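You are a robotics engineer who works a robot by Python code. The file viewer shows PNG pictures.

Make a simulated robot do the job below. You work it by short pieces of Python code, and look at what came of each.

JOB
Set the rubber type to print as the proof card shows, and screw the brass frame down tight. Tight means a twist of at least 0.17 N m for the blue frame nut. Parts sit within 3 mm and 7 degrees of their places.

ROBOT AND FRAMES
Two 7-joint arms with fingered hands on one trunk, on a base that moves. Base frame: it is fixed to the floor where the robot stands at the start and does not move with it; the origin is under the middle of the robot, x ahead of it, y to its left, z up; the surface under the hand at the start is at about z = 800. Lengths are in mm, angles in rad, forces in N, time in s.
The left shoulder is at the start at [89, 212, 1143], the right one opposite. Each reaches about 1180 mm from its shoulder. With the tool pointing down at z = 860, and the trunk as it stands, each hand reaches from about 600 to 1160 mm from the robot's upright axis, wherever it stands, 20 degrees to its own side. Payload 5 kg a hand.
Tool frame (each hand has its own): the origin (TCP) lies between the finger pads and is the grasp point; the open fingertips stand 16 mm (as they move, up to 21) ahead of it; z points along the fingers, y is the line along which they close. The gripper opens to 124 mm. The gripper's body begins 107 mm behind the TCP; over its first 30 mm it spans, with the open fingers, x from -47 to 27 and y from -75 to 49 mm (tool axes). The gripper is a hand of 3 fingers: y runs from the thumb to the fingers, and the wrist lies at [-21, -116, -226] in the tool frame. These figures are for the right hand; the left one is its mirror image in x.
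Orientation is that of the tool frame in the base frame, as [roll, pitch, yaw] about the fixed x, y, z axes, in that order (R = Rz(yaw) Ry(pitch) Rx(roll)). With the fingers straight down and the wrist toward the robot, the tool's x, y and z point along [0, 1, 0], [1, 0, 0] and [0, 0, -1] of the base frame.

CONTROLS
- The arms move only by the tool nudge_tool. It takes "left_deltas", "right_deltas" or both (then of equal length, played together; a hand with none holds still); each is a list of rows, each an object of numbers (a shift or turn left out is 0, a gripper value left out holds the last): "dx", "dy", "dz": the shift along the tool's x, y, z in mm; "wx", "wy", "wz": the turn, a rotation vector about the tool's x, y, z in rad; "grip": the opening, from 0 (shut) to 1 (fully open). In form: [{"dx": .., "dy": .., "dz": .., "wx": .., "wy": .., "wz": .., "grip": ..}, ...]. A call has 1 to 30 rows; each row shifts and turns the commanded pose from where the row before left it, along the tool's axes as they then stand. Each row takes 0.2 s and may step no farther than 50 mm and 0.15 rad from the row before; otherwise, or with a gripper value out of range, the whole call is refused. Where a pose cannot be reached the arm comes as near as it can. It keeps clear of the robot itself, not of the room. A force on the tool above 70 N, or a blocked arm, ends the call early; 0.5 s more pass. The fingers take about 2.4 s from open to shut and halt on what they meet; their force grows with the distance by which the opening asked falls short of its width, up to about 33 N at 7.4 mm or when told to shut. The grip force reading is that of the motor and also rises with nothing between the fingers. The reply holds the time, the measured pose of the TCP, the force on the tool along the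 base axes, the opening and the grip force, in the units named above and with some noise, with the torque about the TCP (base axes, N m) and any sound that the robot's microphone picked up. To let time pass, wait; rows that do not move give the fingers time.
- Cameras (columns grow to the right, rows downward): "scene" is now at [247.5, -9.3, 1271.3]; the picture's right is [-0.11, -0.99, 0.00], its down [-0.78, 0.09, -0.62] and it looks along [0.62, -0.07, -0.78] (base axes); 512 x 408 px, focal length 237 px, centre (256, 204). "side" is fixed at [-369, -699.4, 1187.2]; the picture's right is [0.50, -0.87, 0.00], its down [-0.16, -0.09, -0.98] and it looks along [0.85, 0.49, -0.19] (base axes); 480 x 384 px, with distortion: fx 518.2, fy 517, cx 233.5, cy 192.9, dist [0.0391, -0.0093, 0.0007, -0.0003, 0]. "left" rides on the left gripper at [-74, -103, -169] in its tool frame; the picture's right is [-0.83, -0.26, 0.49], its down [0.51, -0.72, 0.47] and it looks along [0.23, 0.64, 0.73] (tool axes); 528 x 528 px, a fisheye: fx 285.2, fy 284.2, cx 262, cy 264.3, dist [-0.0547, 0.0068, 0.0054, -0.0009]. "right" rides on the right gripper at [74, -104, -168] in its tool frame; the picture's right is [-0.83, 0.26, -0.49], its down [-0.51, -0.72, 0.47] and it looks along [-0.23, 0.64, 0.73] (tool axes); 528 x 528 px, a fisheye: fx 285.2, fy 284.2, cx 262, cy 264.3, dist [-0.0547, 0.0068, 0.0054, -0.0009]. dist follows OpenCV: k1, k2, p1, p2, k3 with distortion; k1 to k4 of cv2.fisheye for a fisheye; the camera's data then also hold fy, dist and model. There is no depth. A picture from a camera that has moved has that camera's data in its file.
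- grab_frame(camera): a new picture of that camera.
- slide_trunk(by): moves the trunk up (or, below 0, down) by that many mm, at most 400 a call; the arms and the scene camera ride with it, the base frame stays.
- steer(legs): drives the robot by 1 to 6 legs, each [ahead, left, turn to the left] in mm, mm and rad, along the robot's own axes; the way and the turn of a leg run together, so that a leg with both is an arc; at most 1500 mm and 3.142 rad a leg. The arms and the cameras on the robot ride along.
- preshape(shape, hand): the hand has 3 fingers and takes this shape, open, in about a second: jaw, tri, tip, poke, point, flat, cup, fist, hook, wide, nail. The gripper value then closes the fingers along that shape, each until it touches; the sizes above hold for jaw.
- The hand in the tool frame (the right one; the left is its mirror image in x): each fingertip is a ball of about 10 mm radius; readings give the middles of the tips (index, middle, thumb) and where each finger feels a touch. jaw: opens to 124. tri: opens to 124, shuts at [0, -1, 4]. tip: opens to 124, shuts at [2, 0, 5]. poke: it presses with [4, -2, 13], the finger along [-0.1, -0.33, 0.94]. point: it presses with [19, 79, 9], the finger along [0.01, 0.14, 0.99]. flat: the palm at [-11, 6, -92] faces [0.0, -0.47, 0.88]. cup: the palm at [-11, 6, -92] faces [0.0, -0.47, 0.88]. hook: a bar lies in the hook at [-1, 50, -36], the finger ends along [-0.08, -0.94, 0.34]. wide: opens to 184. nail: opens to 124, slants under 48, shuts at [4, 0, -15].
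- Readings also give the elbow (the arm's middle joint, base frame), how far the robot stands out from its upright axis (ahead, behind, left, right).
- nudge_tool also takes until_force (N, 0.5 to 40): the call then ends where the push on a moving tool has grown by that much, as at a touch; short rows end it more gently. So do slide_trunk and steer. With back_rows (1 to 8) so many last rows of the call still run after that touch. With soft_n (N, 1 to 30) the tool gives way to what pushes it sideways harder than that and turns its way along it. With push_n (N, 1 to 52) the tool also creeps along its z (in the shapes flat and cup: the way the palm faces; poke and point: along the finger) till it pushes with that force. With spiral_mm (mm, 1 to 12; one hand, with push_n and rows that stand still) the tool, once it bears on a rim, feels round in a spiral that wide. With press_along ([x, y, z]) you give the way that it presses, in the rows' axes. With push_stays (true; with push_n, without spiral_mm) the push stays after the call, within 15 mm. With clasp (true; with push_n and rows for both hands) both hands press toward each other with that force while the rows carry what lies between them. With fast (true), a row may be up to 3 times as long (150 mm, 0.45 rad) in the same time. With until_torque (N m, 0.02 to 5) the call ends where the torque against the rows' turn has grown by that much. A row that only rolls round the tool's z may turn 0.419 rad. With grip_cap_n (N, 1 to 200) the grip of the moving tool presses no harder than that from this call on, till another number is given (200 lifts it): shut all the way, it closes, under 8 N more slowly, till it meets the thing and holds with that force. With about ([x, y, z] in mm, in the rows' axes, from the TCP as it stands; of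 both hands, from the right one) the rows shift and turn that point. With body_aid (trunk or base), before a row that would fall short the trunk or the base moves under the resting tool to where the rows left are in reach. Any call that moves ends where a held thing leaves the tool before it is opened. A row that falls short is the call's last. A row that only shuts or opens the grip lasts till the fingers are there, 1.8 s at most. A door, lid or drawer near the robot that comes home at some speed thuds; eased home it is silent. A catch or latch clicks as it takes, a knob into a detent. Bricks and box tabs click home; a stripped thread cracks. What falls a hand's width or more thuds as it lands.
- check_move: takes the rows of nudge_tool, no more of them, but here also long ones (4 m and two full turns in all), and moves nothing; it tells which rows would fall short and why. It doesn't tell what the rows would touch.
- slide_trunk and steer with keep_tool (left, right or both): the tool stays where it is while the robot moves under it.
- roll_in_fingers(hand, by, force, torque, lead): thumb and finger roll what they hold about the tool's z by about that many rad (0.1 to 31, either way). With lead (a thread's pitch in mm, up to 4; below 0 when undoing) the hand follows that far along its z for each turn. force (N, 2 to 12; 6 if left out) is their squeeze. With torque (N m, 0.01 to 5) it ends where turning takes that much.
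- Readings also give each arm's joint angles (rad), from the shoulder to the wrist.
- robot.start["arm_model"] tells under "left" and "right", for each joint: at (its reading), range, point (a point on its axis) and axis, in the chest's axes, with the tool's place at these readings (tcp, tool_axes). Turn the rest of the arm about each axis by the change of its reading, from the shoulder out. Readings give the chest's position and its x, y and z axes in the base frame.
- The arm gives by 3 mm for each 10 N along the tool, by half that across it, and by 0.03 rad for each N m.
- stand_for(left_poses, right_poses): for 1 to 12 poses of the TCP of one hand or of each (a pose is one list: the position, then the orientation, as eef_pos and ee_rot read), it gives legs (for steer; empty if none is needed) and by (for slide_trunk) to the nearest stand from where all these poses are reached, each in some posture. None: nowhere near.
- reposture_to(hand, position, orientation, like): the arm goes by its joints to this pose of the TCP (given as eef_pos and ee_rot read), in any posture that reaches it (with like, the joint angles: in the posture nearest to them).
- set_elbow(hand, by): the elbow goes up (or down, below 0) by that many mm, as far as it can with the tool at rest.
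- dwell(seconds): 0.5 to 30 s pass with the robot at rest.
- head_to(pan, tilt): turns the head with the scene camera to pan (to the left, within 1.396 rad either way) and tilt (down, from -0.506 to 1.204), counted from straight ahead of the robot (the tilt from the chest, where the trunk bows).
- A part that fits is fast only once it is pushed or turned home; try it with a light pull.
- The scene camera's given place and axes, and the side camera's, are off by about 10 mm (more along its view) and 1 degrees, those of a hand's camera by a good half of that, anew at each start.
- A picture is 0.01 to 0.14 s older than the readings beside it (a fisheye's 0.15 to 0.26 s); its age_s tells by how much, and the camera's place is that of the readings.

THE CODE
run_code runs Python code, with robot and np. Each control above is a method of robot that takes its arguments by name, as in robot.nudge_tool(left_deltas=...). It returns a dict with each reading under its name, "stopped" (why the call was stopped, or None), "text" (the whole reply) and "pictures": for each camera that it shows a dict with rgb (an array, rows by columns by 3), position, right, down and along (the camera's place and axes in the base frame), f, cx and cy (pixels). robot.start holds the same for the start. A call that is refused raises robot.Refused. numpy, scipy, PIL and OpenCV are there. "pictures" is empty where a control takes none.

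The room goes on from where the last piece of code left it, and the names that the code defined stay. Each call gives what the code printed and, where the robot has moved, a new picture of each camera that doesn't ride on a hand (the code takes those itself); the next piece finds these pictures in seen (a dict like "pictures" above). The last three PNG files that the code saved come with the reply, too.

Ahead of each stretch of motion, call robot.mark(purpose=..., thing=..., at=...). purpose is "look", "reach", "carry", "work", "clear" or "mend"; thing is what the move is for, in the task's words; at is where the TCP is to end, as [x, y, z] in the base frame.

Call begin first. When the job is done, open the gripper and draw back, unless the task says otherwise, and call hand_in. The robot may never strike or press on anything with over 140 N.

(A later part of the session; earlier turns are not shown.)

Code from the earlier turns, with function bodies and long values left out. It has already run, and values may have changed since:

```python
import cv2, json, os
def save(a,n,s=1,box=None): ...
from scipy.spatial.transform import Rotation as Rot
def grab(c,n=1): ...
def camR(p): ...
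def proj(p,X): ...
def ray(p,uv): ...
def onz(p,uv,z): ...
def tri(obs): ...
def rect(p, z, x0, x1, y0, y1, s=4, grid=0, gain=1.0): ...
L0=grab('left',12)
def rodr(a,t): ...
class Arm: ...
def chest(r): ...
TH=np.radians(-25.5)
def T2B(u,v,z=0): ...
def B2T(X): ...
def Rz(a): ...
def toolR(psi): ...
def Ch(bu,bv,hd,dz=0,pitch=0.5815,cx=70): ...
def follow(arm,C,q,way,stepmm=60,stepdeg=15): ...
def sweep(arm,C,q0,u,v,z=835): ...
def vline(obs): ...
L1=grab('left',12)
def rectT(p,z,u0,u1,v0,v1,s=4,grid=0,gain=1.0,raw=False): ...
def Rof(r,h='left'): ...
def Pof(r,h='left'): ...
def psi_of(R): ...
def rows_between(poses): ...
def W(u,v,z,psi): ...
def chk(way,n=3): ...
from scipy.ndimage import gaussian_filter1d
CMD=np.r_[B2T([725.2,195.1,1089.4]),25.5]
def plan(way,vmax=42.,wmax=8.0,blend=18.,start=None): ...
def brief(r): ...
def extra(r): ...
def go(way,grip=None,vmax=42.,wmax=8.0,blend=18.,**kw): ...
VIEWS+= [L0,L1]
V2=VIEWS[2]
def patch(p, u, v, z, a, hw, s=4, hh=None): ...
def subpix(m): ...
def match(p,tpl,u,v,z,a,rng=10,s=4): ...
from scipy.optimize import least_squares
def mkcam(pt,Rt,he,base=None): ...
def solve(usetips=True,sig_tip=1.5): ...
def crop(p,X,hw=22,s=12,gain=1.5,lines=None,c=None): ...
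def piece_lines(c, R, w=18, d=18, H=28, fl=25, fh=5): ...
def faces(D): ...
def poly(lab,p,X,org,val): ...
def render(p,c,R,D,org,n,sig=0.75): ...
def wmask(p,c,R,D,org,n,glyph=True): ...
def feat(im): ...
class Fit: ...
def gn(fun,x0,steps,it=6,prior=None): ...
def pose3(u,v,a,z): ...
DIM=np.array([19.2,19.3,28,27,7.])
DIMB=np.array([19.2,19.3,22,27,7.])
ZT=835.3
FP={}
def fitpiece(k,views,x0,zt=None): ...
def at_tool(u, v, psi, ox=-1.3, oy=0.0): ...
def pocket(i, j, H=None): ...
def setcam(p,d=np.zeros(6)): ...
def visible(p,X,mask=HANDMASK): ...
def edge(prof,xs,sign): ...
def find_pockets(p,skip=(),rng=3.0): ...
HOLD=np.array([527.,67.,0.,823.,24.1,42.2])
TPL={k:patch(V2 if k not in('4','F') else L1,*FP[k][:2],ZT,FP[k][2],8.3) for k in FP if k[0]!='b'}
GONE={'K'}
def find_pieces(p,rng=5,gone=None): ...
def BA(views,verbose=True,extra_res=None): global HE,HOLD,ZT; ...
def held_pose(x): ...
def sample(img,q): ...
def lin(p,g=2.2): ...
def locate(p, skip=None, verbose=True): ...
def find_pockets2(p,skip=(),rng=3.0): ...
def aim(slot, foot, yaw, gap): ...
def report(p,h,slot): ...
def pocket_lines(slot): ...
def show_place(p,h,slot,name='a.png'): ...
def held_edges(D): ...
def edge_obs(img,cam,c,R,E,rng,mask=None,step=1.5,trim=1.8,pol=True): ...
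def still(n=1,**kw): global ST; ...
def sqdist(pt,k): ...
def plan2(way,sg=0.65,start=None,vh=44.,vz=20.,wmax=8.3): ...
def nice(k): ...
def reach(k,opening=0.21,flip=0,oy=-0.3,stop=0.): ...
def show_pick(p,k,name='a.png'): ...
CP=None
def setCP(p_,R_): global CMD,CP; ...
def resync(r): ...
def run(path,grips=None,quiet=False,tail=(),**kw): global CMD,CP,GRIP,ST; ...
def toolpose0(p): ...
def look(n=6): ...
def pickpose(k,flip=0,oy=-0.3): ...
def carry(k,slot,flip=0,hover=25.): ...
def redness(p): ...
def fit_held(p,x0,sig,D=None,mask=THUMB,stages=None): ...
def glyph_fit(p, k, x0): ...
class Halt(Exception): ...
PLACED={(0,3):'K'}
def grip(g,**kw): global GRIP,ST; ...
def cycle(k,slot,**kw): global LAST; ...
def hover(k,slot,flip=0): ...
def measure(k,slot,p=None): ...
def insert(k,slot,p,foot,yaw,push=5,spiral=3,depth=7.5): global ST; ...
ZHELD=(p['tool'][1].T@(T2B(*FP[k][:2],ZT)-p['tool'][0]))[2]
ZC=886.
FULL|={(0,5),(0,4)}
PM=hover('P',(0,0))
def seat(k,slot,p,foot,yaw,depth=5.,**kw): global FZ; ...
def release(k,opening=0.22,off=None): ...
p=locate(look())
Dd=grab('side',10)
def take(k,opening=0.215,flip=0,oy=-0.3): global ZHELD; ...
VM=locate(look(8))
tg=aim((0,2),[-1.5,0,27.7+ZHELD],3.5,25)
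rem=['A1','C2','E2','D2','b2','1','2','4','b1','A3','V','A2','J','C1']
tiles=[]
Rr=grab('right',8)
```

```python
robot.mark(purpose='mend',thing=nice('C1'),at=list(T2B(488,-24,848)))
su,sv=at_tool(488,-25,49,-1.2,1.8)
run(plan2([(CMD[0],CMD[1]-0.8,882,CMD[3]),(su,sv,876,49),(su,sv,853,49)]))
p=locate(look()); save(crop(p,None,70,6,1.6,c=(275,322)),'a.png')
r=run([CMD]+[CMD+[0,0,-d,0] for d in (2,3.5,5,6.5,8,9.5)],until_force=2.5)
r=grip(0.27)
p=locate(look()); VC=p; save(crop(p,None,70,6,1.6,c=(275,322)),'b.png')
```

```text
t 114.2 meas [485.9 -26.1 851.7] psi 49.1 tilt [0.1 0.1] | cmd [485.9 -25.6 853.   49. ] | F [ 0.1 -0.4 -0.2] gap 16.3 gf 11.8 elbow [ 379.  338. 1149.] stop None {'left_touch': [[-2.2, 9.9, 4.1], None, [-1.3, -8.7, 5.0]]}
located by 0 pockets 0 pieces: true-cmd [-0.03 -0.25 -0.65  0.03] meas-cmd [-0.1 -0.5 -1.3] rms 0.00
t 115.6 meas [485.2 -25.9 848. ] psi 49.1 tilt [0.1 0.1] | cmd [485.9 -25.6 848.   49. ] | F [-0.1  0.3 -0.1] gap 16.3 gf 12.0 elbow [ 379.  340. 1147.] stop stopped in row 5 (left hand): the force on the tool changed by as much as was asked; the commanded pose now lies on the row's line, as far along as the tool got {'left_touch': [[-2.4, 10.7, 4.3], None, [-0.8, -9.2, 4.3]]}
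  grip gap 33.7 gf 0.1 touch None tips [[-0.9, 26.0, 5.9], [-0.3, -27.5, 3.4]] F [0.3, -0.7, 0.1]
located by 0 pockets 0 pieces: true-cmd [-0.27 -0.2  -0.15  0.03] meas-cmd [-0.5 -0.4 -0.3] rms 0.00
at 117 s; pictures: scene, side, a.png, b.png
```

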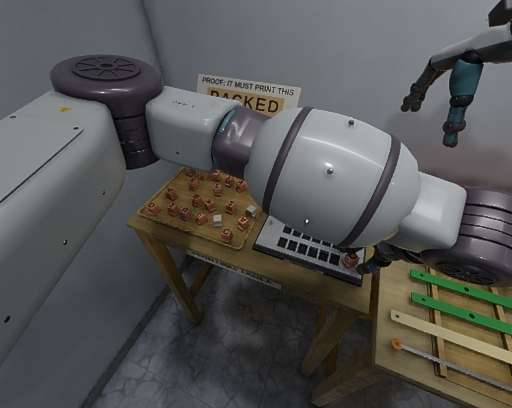

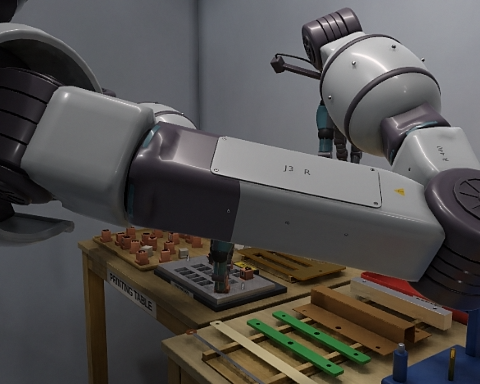

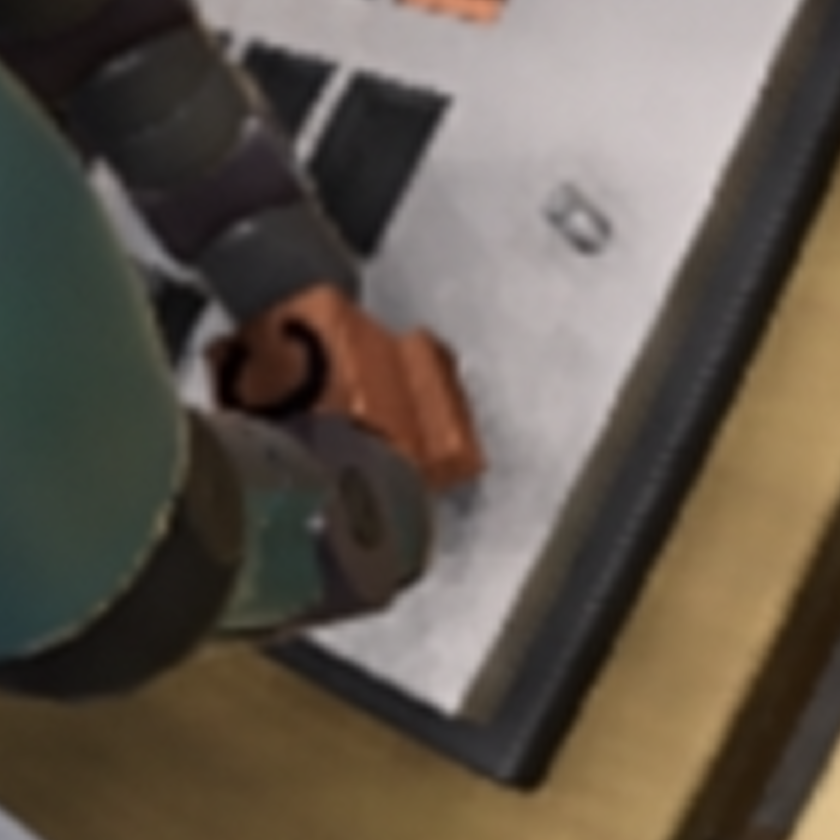

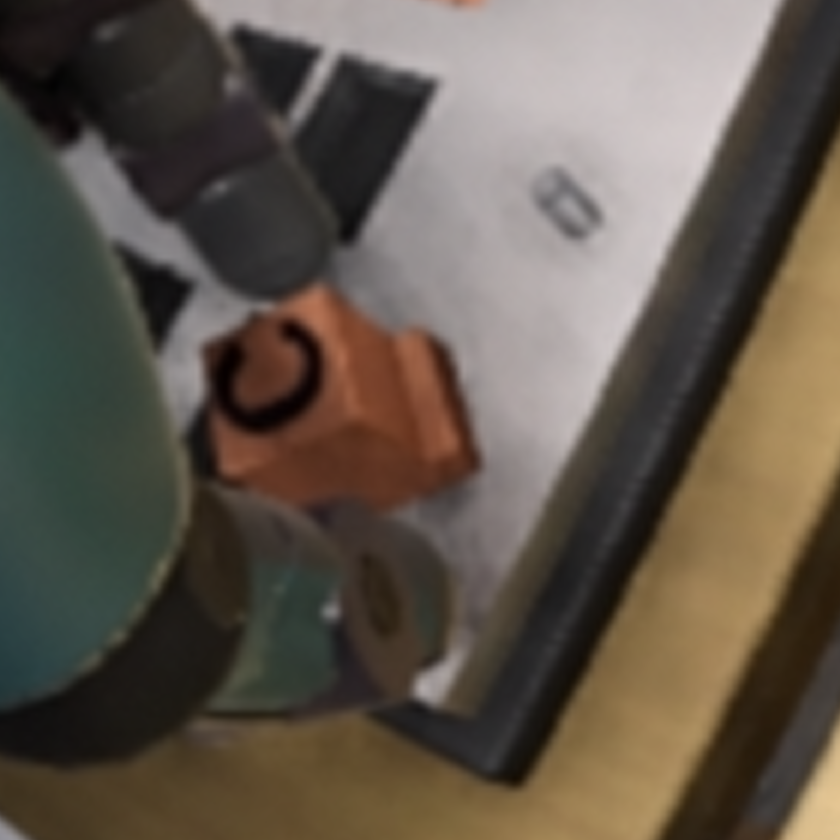

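```python
pt,Rt=VC['tool']; ztool=(Rt.T@(T2B(488,-25,HOLD[3]+28)-pt))[2]
g,sc=glyph_fit(VC,'C1',[-0.8,2,ztool,0,0,4.5]); print(g,sc,ztool)
Xc=B2T(pt+Rt@np.array([g[0],g[1],ztool])); aC=VC['true'][3]-g[2]-90; print(Xc,aC)
FM=np.ones((528,528),np.float32); 
cv2.fillPoly(FM,[np.array([(200,240),(255,260),(263,290),(248,304),(236,305),(236,332),(266,333),(285,345),(285,400),(200,400)])],0)
x=np.array([Xc[0],Xc[1],aC])
for rep in range(2):
    f=Fit(VC,*pose3(*x,HOLD[3]+28),DIM,True,FM); x,e,sd=gn(lambda y,upd:f.res(*pose3(*y,HOLD[3]+28),DIM,upd),x,[.25,.25,1],5)
print(x,e); XC=x
c,R=pose3(*x,HOLD[3]+28); a=crop(VC,None,45,8,1.7,piece_lines(c,R,19.5,19.5,28,27.5,8),c=(268,322))
# tilted pieces: top face corners picked in the enlarged crop
cen=proj(VM,T2B(568,110,830))
def px(x,y): return cen-55+np.array([x,y])/9.
def pose6(y): return T2B(*y[:3]),Rz(TH)@Rot.from_euler('xyz',y[3:],degrees=True).as_matrix()
def fit_corners(obs,y0):
    def res(y):
        c,R=pose6(y); return np.r_[np.concatenate([proj(VM,c+R@np.array(X))-q for X,q in obs])/0.5,(y[3]-0)/4]
    s=least_squares(res,y0); return s.x,np.abs(s.fun).max()
yD,e1=fit_corners([((10,10,0),px(195,520)),((10,-10,0),px(393,440)),((-10,-10,0),px(470,625)),((-10,10,0),px(268,722)),((14,10,-20),px(228,448)),((14,-10,-20),px(405,375))],[560,125,843,0,-25,0])
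yE,e2=fit_corners([((10,10,0),px(415,312)),((10,-10,0),px(603,232)),((-10,-10,0),px(645,378)),((-10,10,0),px(445,460)),((-14,10,-28),px(552,668)),((-14,-10,-28),px(738,597))],[576,101,843,0,25,0])
print(yD.round(1),e1,yE.round(1),e2)
L=piece_lines(*pose6(yD),20,20,28,28,8)+piece_lines(*pose6(yE),20,20,28,28,8)
save(np.hstack([a,crop(VM,T2B(568,110,830),45,8,1.6,L)]),'a.png')
for y in (yD,yE):
    c,R=pose6(y); print([B2T(c+R@np.array([s*14,0,-28])).round(1) for s in (1,-1)])
print(pocket(0,5),pocket(0,4))
```

```text
[0.03282009 2.60224631 4.67922974] 0.9326473240522704 -0.1319044759496403
[487.32037872 -23.78703396 847.98113335] -45.64911224090748
[487.8944717  -24.33142865 -44.19592175] 0.01396999049416116
[562.2 125.1 840.1  -1.4 -27.9   1.1] 2.4137752348092363 [576.1 101.2 841.4  -0.2  22.   -0.8] 0.9509720791279506
[array([587.6, 124.9, 821.9]), array([562.9, 124.4, 808.8])]
[array([578.5, 101. , 810.2]), array([552.6, 101.4, 820.7])]
[568.26540626 125.28488707 819.9812728 ] [568.14924174 101.33311123 819.9812728 ]
at 117 s; pictures: a.png
```

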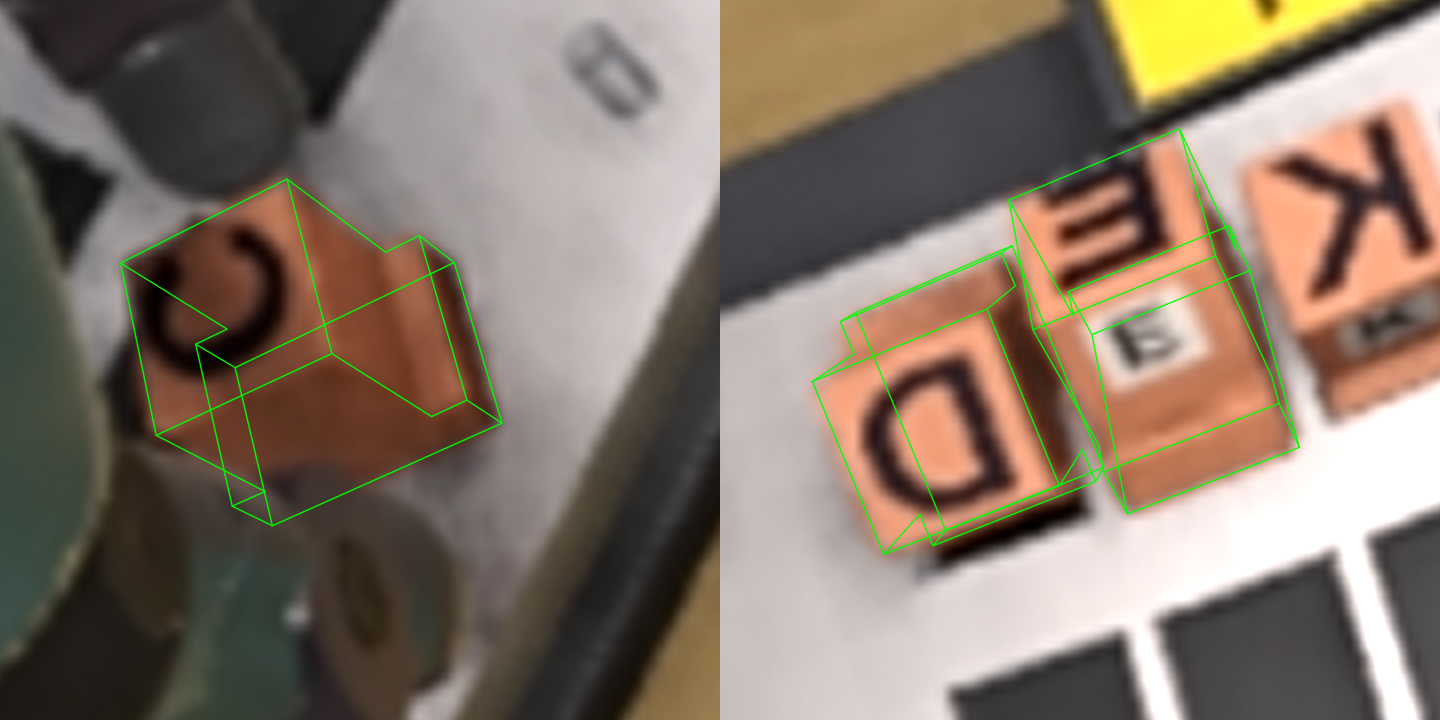

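```python
k='C1'
TPL[k]=np.ascontiguousarray(np.rot90(TPL[k],1))   # now with the letter upright
psi=-44.6+3.5; t=np.r_[at_tool(487.8,-24.2,psi,-1.5,-0.3),HOLD[3]+27.8,psi]
robot.mark(purpose='mend',thing=nice(k),at=list(T2B(*t[:3])))
r=run(plan2([(CMD[0],CMD[1],875,CMD[3]),(t[0],t[1],875,psi),t],sg=0.5))
p=locate(look(4)); x=p['tool'][1].T@(T2B(487.8,-24.2,HOLD[3]+28)-p['tool'][0]); print(x.round(1))
save(crop(p,None,70,6,1.6,c=(275,322)),'b.png')
if np.abs(x-[-1.5,-0.3,0]).max()>3 or r.get('left_touch'): raise Halt('off')
r=grip(0,grip_cap_n=12); ZHELD=x[2]
def carry(k,slot,flip=0,hover=25.):
    tg=aim(slot,[-1.5,0.3,27.7+ZHELD-(6 if k[0]=='b' else 0)],4.3,hover); tg[3]+=flip
    robot.mark(purpose='carry',thing=nice(k),at=list(T2B(tg[0],tg[1],843)))
    return run(plan2([(CMD[0],CMD[1],ZC,CMD[3]),(tg[0],tg[1],ZC,tg[3]),tg]))
PM=hover(k,(0,2))
save(np.clip(TPL[k]*1.6,0,255).astype(np.uint8),'c.png',3)
```

```text
t 120.8 meas [487.6 -23.2 848. ] psi -40.8 tilt [0.1 0.1] | cmd [489.  -23.3 847.8 -41.1] | F [ 0.3 -0.1  0. ] gap 32.4 gf 0.1 elbow [ 301.  475. 1199.] stop None {}
located by 7 pockets 0 pieces: true-cmd [-0.37  0.36 -0.6   0.3 ] meas-cmd [-1.4  0.   0.2] rms 0.07
[-1.5  0.2 -0.8]
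  grip gap 15.4 gf 11.8 touch [[-2.1, 8.3, 4.7], None, [-1.0, -12.5, 3.4]] tips [[-2.8, 14.8, 5.6], [0.4, -19.5, 3.4]] F [0.6, 0.4, -0.7]
t 125.0 meas [568.   55.  872.1] psi 4.0 tilt [-0.  -0.4] | cmd [567.5  54.9 871.9   4. ] | F [-0.3  0.9 -0.7] gap 15.2 gf 12.1 elbow [ 302.  469. 1202.] stop None {'left_touch': [[-1.4, 7.6, 4.8], None, [-0.9, -11.9, 3.6]]}
located by 13 pockets 1 pieces: true-cmd [-1.12  0.08 -1.59  0.06] meas-cmd [0.5 0.1 0.2] rms 0.05
held [-3.38 -0.24 -0.86  2.46 -1.39  6.12] foot [-3.99 -1.47 26.8 ] med 0.20 | foot-pocket [-2.69 -2.66 23.52] yaw -1.8 lean [2.4 1.7]
  glyph [-3.9  0.2  5.3] 0.94
at 125 s; pictures: scene, side, b.png, a.png, c.png
```

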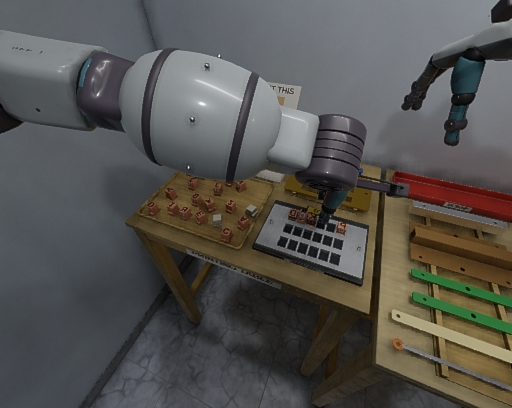

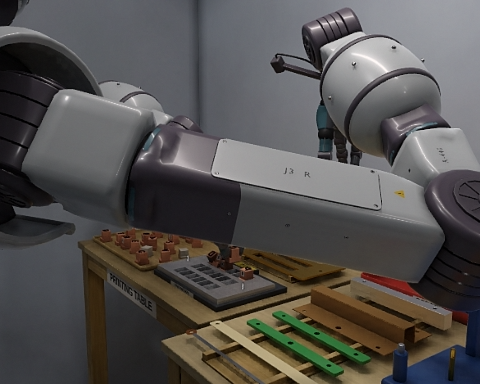

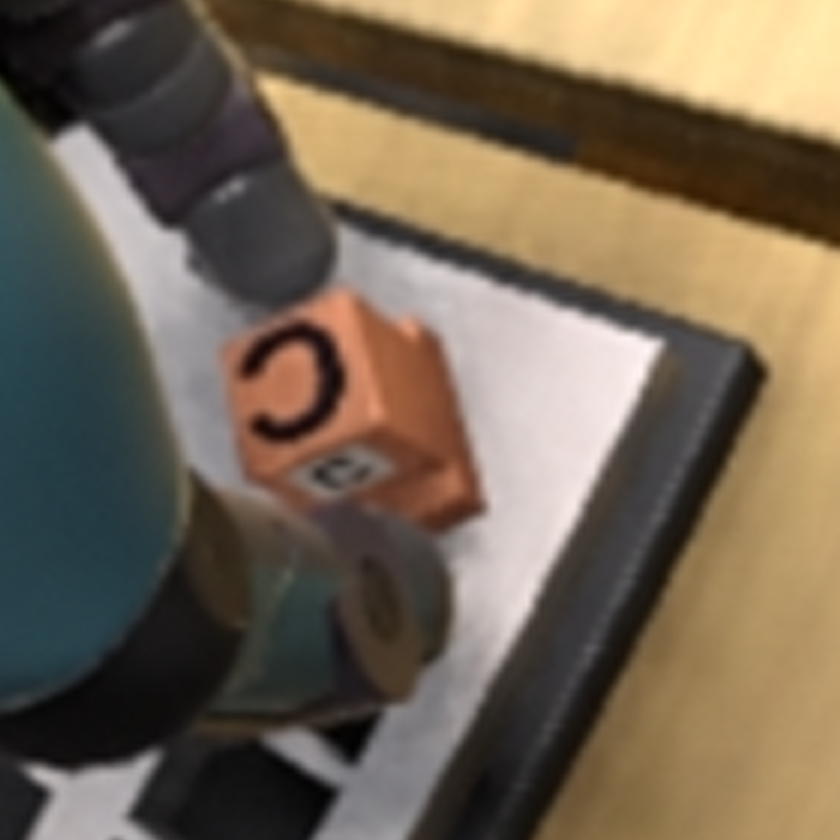

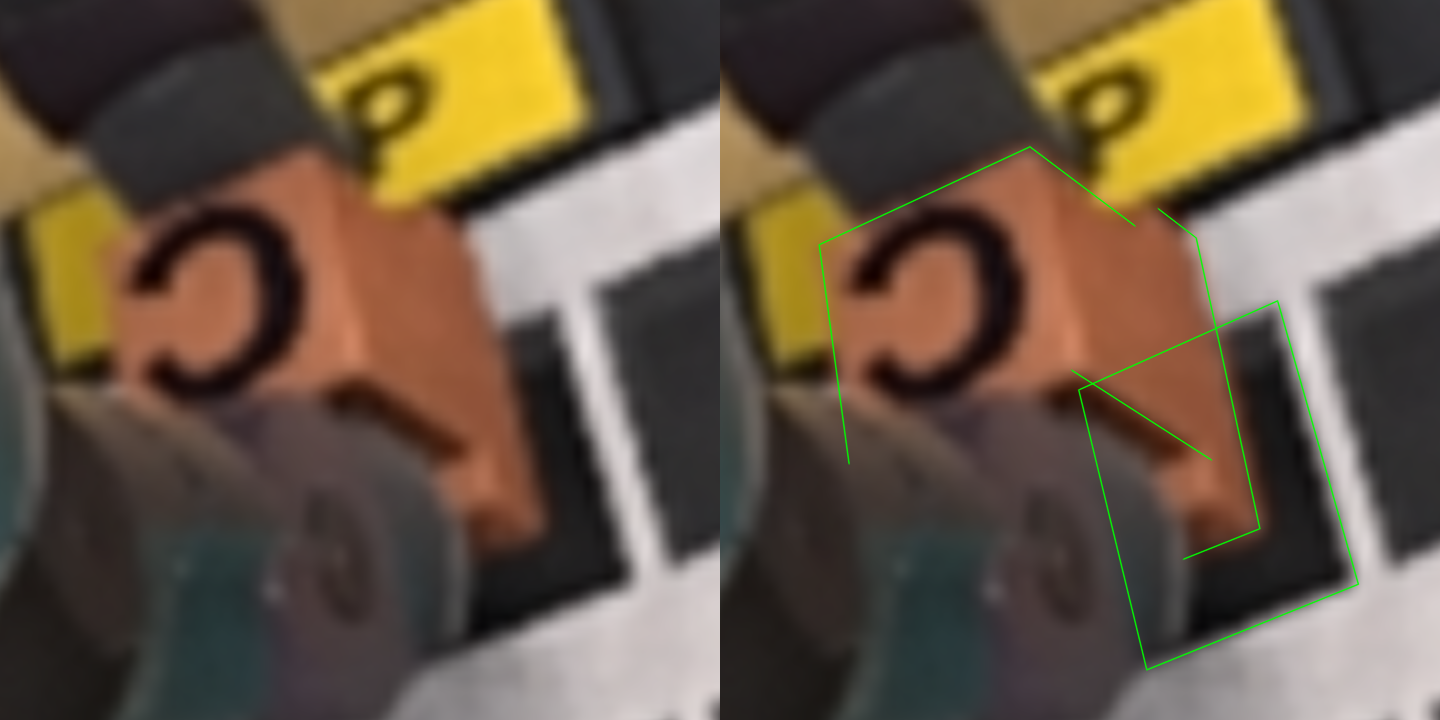

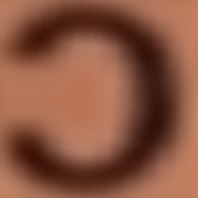

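```python
seat('C1',(0,2),*PM)
release('C1')
p=locate(look()); save(crop(p,None,70,6,1.6,c=(275,322)),'b.png')
VP=[q for q in VIEWS if abs(q['cmd'][3]-89.4)<1][0]
save(np.hstack([rectT(VP,0,-100,1000,400,1000,0.9,50,3.0),rectT(L1,0,-100,1000,400,1000,0.9,50,2.5)]),'a.png')
```

```text
t 131.7 meas [571.3  58.8 839.3] psi 5.6 tilt [ 1.2 -0.4] | cmd [571.3  58.8 839.3   5.6] | F [0.7 0.4 0.2] gap 15.6 gf 12.0 elbow [ 305.  471. 1177.] stop stopped in row 1 (left hand): it sank and bears again, or is held from two sides; the commanded pose is now the measured one
   rim at -0.1, spiral took 6.7 s, went [1.0, -0.6, -6.5] touch [[-3.2, 9.2, 5.9], None, [-1.3, -12.1, 2.4]] {}
  foot by vision [ 0.8  0.6 -8.8] n 8 0
  released gap 27.2 touch None [[-1.9, 24.1, 5.4], [-1.1, -25.3, 3.8]] [-0.1, -0.5, 0.4]
located by 8 pockets 0 pieces: true-cmd [-2.33 -0.11 -2.05  0.07] meas-cmd [-0.6 -1.  -0.7] rms 0.03
at 133 s; pictures: scene, side, b.png, a.png
```

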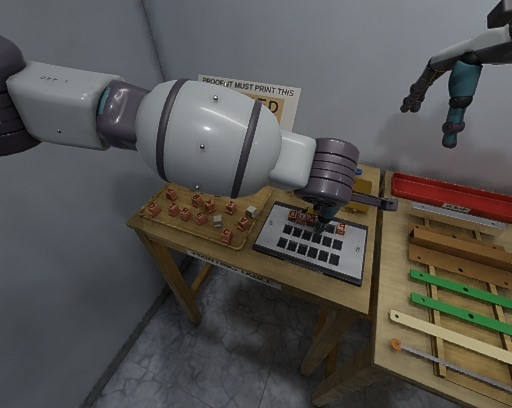

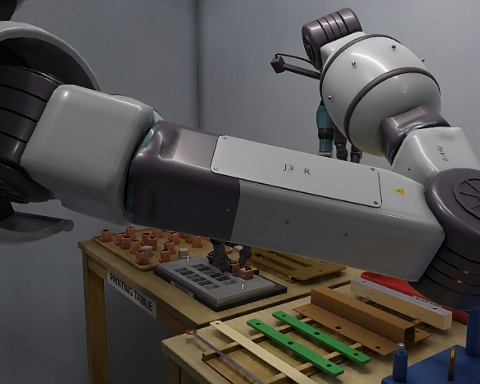

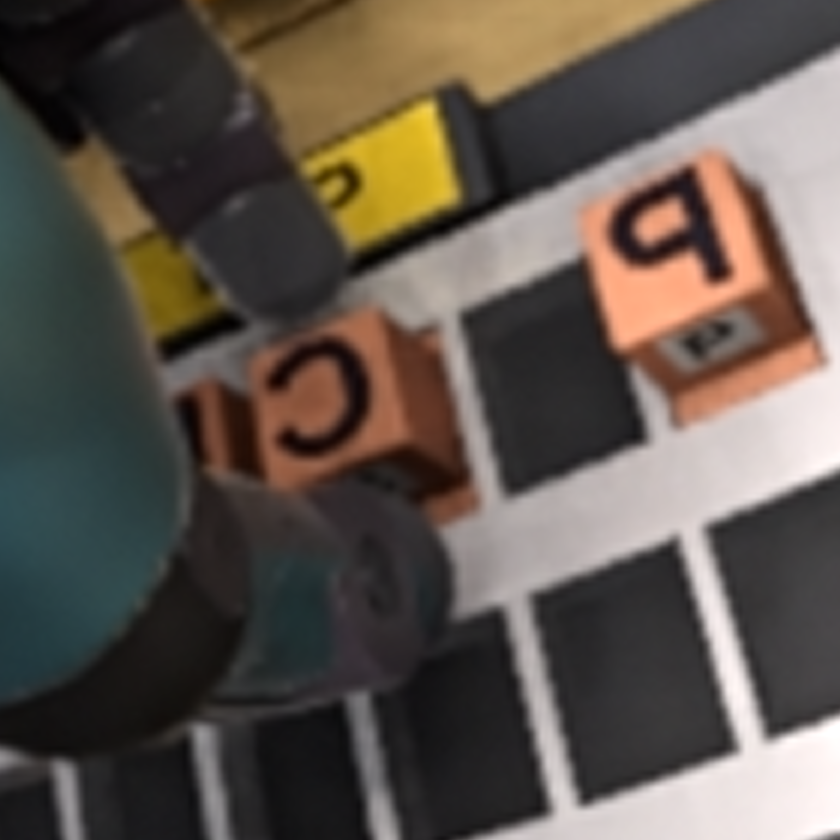

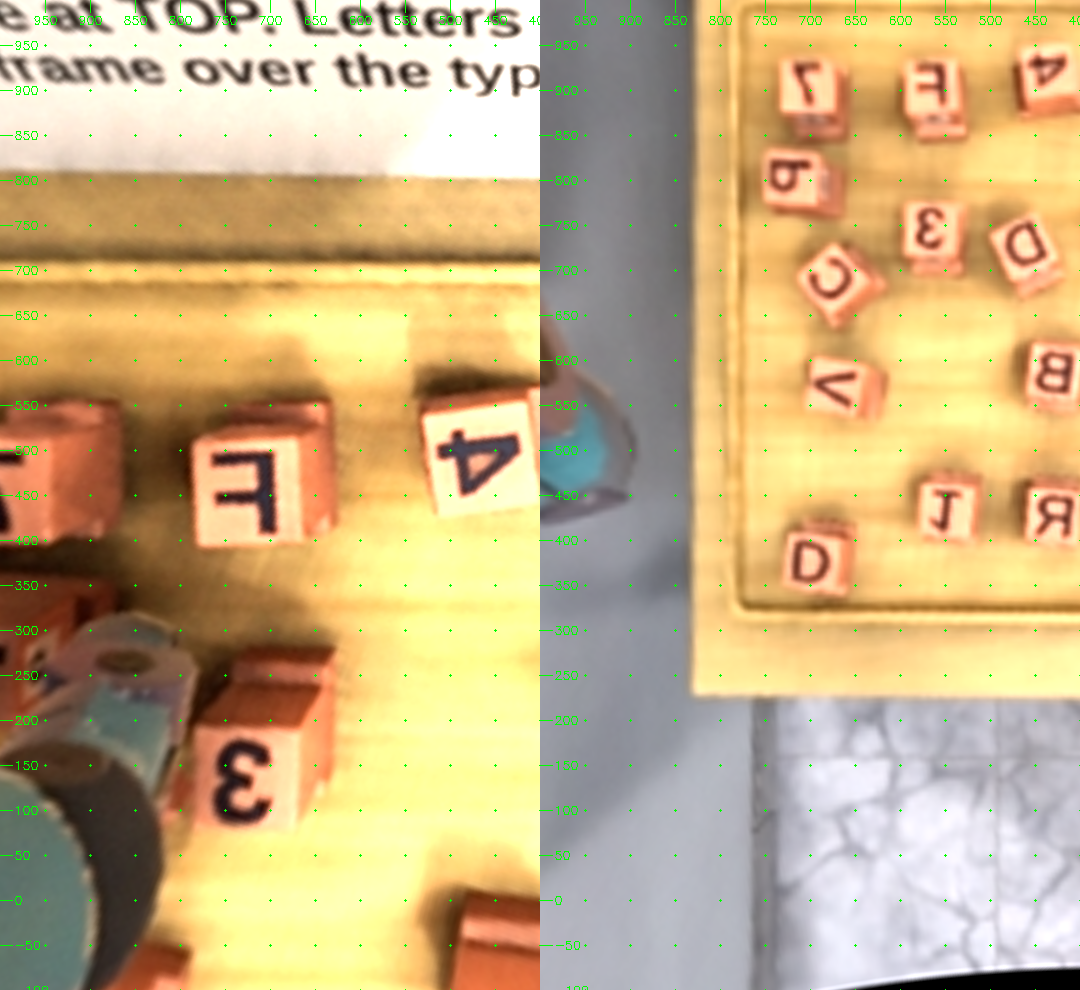

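```python
VAX=T2B(0,1,0)
def W5(u,v,z,psi,lean=0.): return (T2B(u,v,z),rodr(VAX,np.radians(lean))@toolR(psi))
def plan5(way,start,sg=0.55,vh=44.,vz=20.,wmax=7.5):
    pts=[np.array(start,float)]+[np.array(w,float) for w in way]; dense=[pts[0]]
    for a,b in zip(pts[:-1],pts[1:]):
        d=b-a; c=max(np.linalg.norm(d[:3])/vh,abs(d[2])/vz,np.linalg.norm(d[3:])/wmax); n=max(int(np.ceil(c*40)),1)
        dense+= [a+d*k/n for k in range(1,n+1)]
    dense=np.array(dense); s=sg*40; pad=int(2*s)+1
    d=gaussian_filter1d(np.vstack([np.repeat(dense[:1],pad,0),dense,np.repeat(dense[-1:],pad,0)]),s,axis=0,mode='nearest',truncate=2)
    d[0]=pts[0]; d[-1]=pts[-1]; n=max(int(np.ceil((len(d)-1)/40)),1)
    return [W5(*[np.interp(i,np.arange(len(d)),d[:,j]) for j in range(5)]) for i in np.linspace(0,len(d)-1,n+1)]
def brief(r):
    p=B2T(Pof(r)); R=Rof(r)
    ps=psi_of(R); ps=CMD[3]+(ps-CMD[3]+180)%360-180
    return 't %.1f meas %s psi %.1f tilt %s | cmd %s | F %s gap %.1f gf %.1f elbow %s stop %s'%(r['t'],p.round(1),ps,(B2T(R[:,2])[:2]*57.3).round(1),CMD.round(1),B2T(r['left_contact_force']).round(1),r['left_finger_gap'],r['left_finger_force'],B2T(r['left_elbow']).round(),(r['stopped'] or '')[:75])
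q=VIEWS[-1]; setCP((q['tool'][0]+CP[0])/2,CP[1])
tE=np.array([574.6,102.7,841.0,3.5,14.])
robot.mark(purpose='mend',thing='rubber type E',at=list(T2B(*tE[:3])))
up=tE+[8,0,32,0,0]
r=run(plan5([(CMD[0],CMD[1],876,CMD[3],0),up,tE],np.r_[CMD,0]),{2:0.25})
p=locate(look()); VE=p
save(crop(p,None,60,8,1.7,piece_lines(*pose6(yE),20,20,28,28,8),c=(270,322)),'a.png')
c,R=pose6(yE); print('E in tool',(p['tool'][1].T@(c-p['tool'][0])).round(1))
```

```text
t 135.5 meas [577.  101.6 844.3] psi 3.6 tilt [-13.4  -0.3] | cmd [574.6 102.7 841.    3.6] | F [ 2.  -0.6  6.4] gap 31.9 gf 0.0 elbow [ 288.  483. 1188.] stop  {'left_touch': [[-4.1, 26.1, 15.5], None, None]}
located by 11 pockets 2 pieces: true-cmd [ 1.37 -0.28  2.59  0.16] meas-cmd [ 2.4 -1.1  3.3] rms 0.05
E in tool [-1.3  0.5  2.1]
at 135 s; pictures: scene, side, a.png
```

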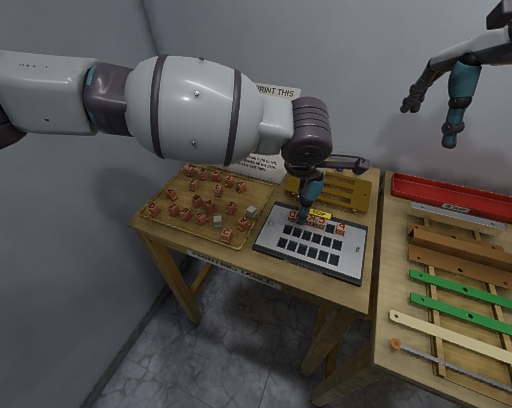

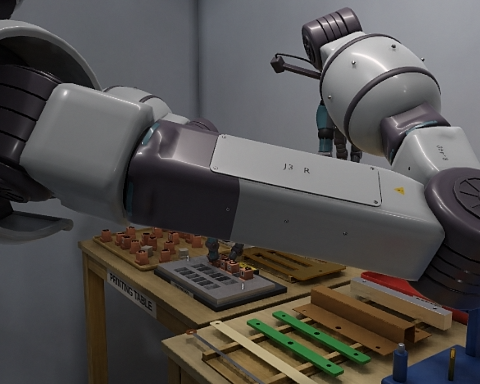

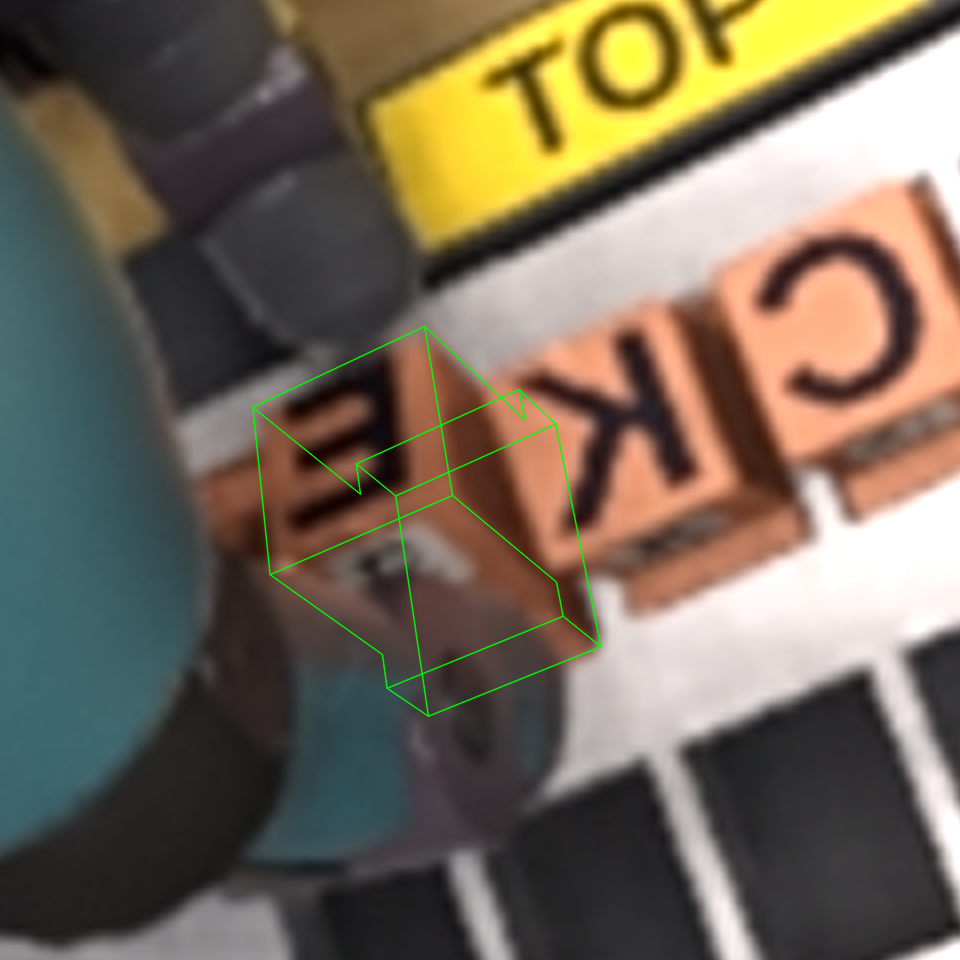

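```python
tE=np.array([573.0,102.7,840.3,3.5,6.])
r=run([CP,W5(573.8,102.7,841.2,3.5,10),W5(*tE)],tail=[dict(grip=0.)],grip_cap_n=9)
print(r['left_fingertips'])
p=locate(look()); VE=p
save(crop(p,None,60,8,1.7,piece_lines(*pose6(yE),20,20,28,28,8),c=(270,322)),'a.png')
Dd=grab('side',10); save(Dd['rgb'],'b.png',14,(185,235,265,285))
```

```text
t 137.4 meas [574.4 102.7 842.1] psi 3.5 tilt [-6.2 -0.1] | cmd [573.  102.7 840.3   3.5] | F [1.9 0.4 2.4] gap 20.7 gf 8.2 elbow [ 281.  496. 1192.] stop  {'left_touch': [[-2.7, 10.2, 3.3], None, [-1.1, -16.6, 9.8]]}
[[-2.4, 17.0, 4.4], [12.7, -3.8, -63.3], [0.1, -21.2, 3.3]]
located by 11 pockets 2 pieces: true-cmd [0.23 0.3  0.15 0.05] meas-cmd [1.4 0.  1.8] rms 0.04
at 137 s; pictures: scene, side, a.png, b.png
```

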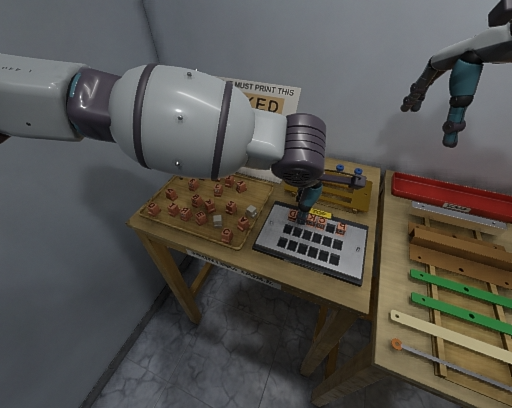

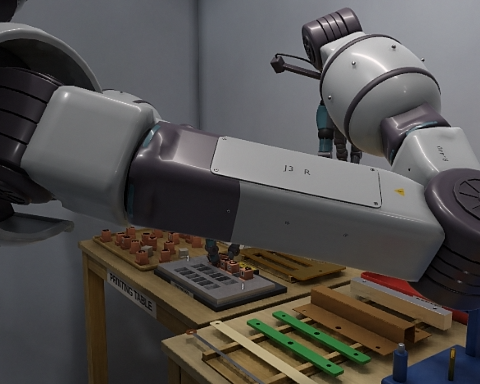

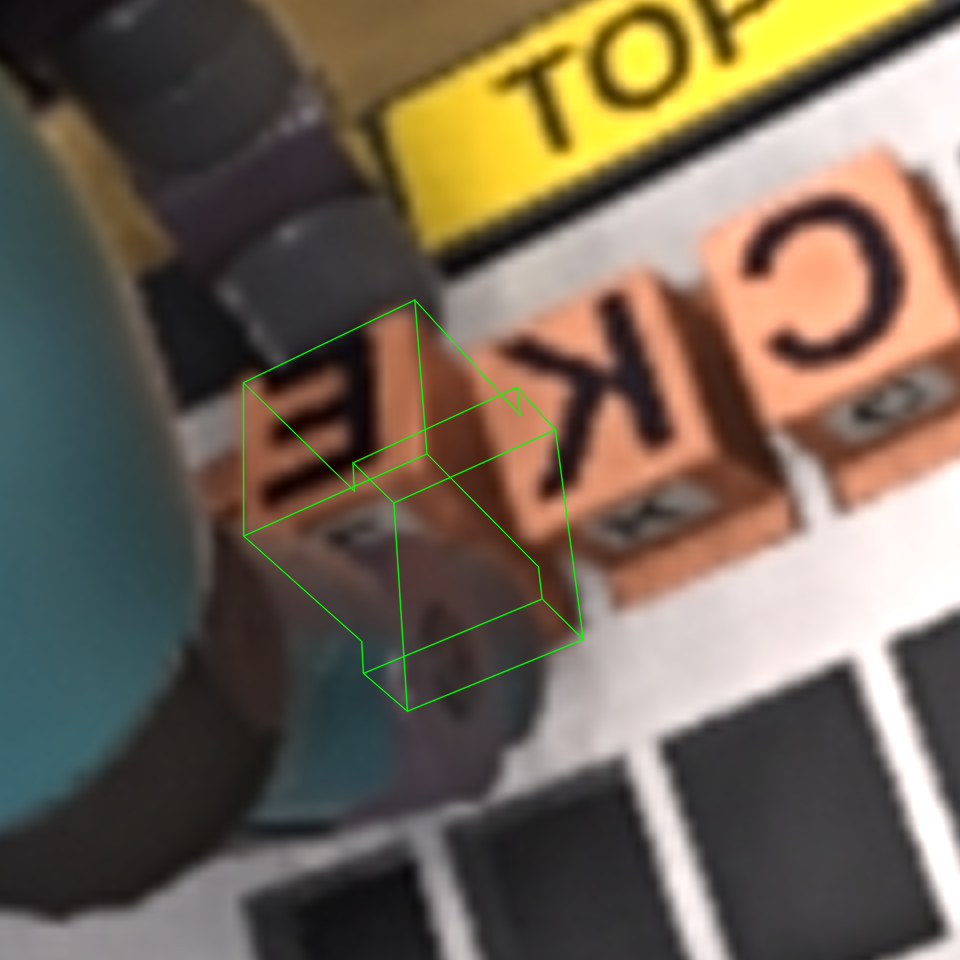

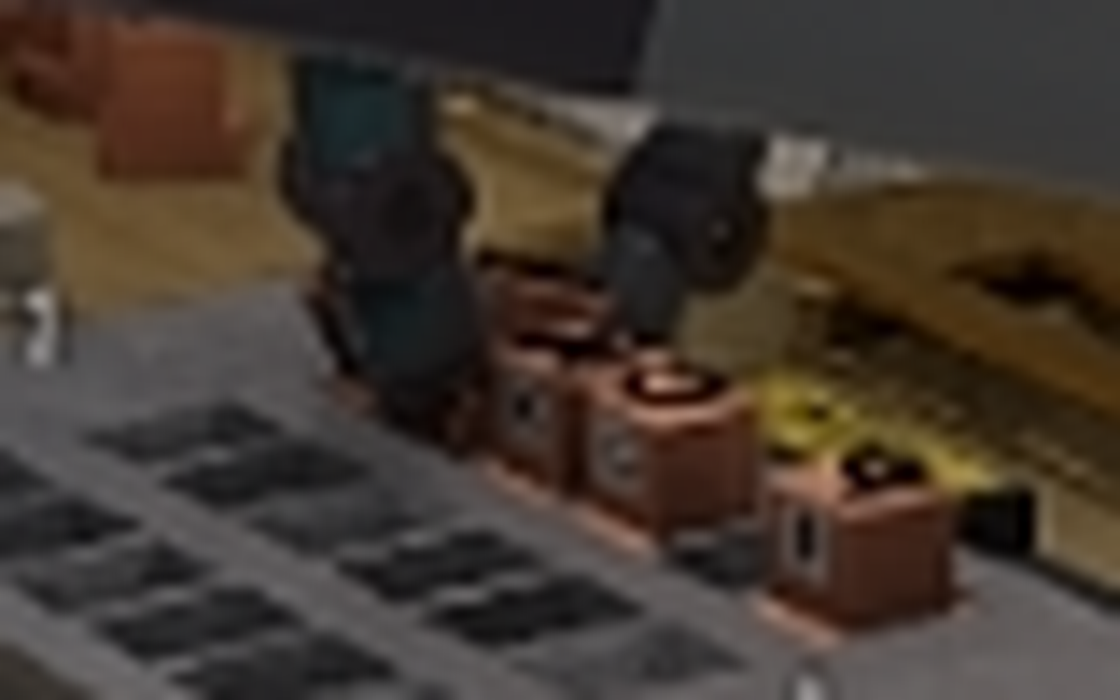

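```python
def swing(piv,shift,ang,n=4):
    # turn the hand about a point (table frame) round the v axis, shifting that point
    P0,R0=CP; piv=T2B(*piv); sh=T2B(*shift); out=[CP,(P0+sh*0.8,R0)]
    for i in range(1,n+1):
        Rr=rodr(VAX,np.radians(ang*i/n)); out.append((piv+sh*(0.8+0.2*i/n)+Rr@(P0-piv),Rr@R0))
    return out
r=run(swing((566.8,101.2,819.4),(2.0,0,0.8),-18),until_force=10)
p=locate(look()); VE2=p
save(crop(p,None,60,8,1.7,piece_lines(T2B(*pocket(0,4))+[0,0,23],Rz(TH),20,20,28,28,8),c=(270,322)),'a.png')
Dd=grab('side',10); save(Dd['rgb'],'b.png',14,(185,235,265,285))
```

```text
t 138.9 meas [568.2 101.3 842.3] psi 3.9 tilt [11.5 -0.1] | cmd [568.2 102.7 842.    3.6] | F [0.2 0.9 0.7] gap 20.0 gf 9.1 elbow [ 265.  515. 1162.] stop  {'left_touch': [[-1.7, 7.8, 2.4], None, [-0.5, -11.6, 4.7]]}
located by 11 pockets 0 pieces: true-cmd [-0.82 -0.24  2.88  0.23] meas-cmd [ 0.  -1.4  0.3] rms 0.11
at 139 s; pictures: scene, side, a.png, b.png
```

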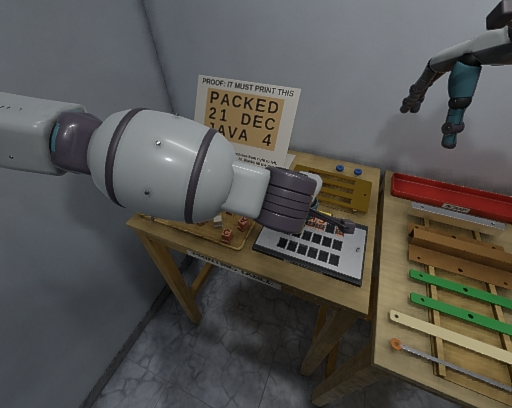

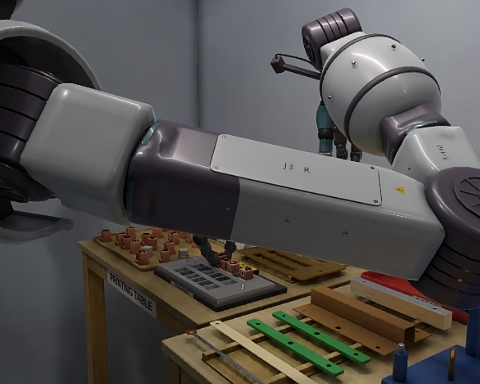

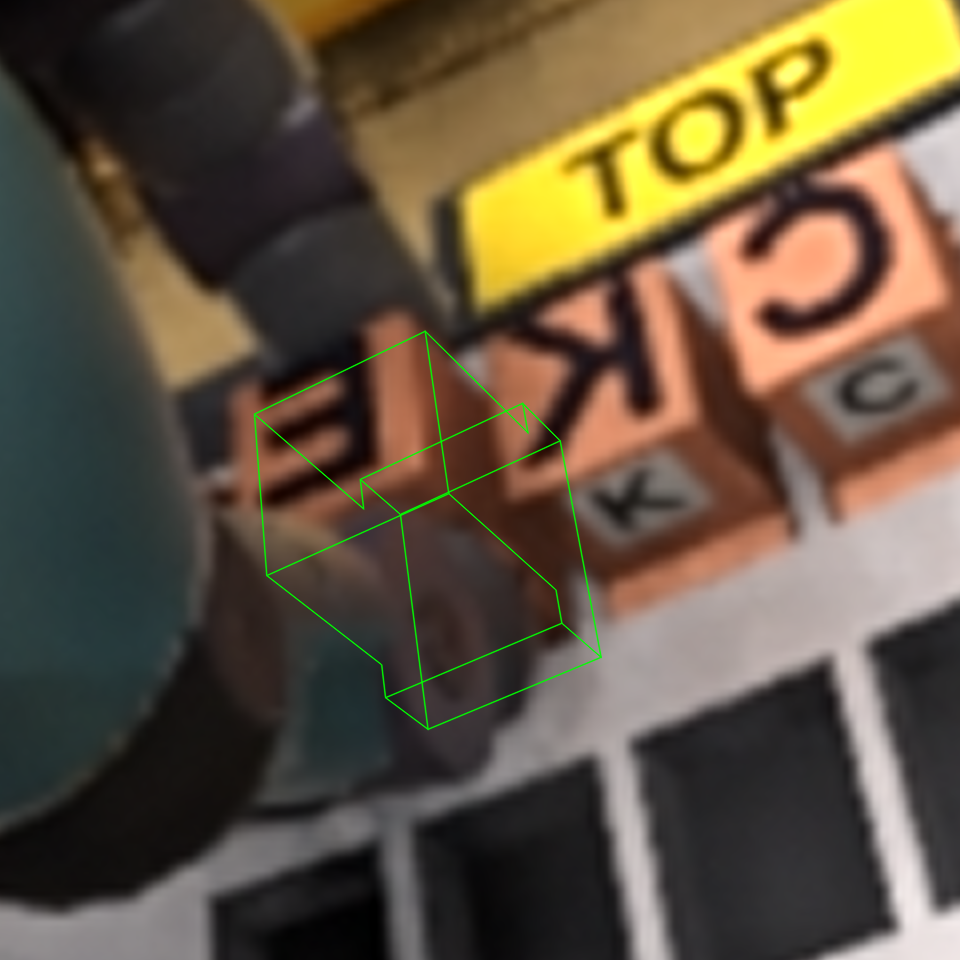

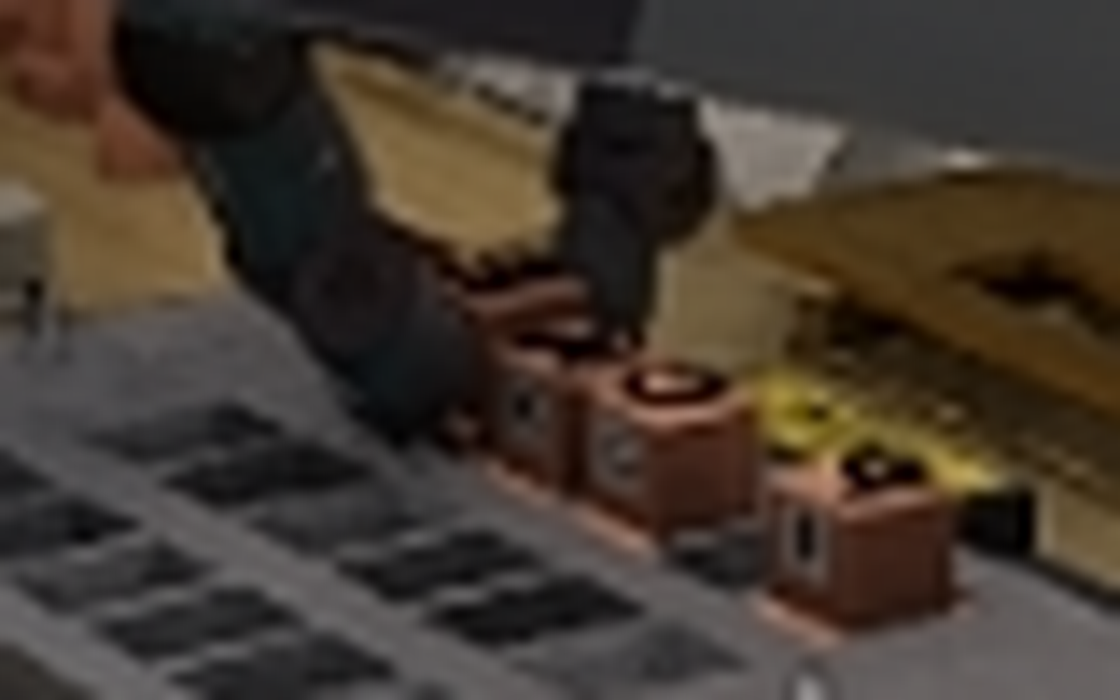

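```python
P0,R0=CP
r=run([CP]+[(P0+T2B(0.3,0,-d),R0) for d in (1.2,2.4,3.6,4.5)],until_force=4)
p=locate(look()); VE3=p
save(crop(p,None,60,8,1.7,piece_lines(T2B(*pocket(0,4))+[0,0,20],Rz(TH),20,20,28,28,8)+piece_lines(T2B(*pocket(0,3))+[0,0,20],Rz(TH),20,20,28,28,8)[:1],c=(270,322)),'a.png')
Dd=grab('side',10); save(Dd['rgb'],'b.png',14,(185,235,265,285))
```

```text
t 139.9 meas [568.3 101.8 842.1] psi 3.9 tilt [11.5 -0.1] | cmd [568.5 102.7 842.1   3.6] | F [0.2 0.9 1.3] gap 20.0 gf 9.1 elbow [ 262.  516. 1159.] stop stopped in row 3 (left hand): the force on the tool changed by as much as w {'left_touch': [[-1.8, 8.0, 2.6], None, [-1.6, -12.8, 5.5]]}
located by 10 pockets 0 pieces: true-cmd [-1.05 -0.89 -0.27  0.26] meas-cmd [-0.2 -0.9  0. ] rms 0.04
at 140 s; pictures: scene, side, a.png, b.png
```

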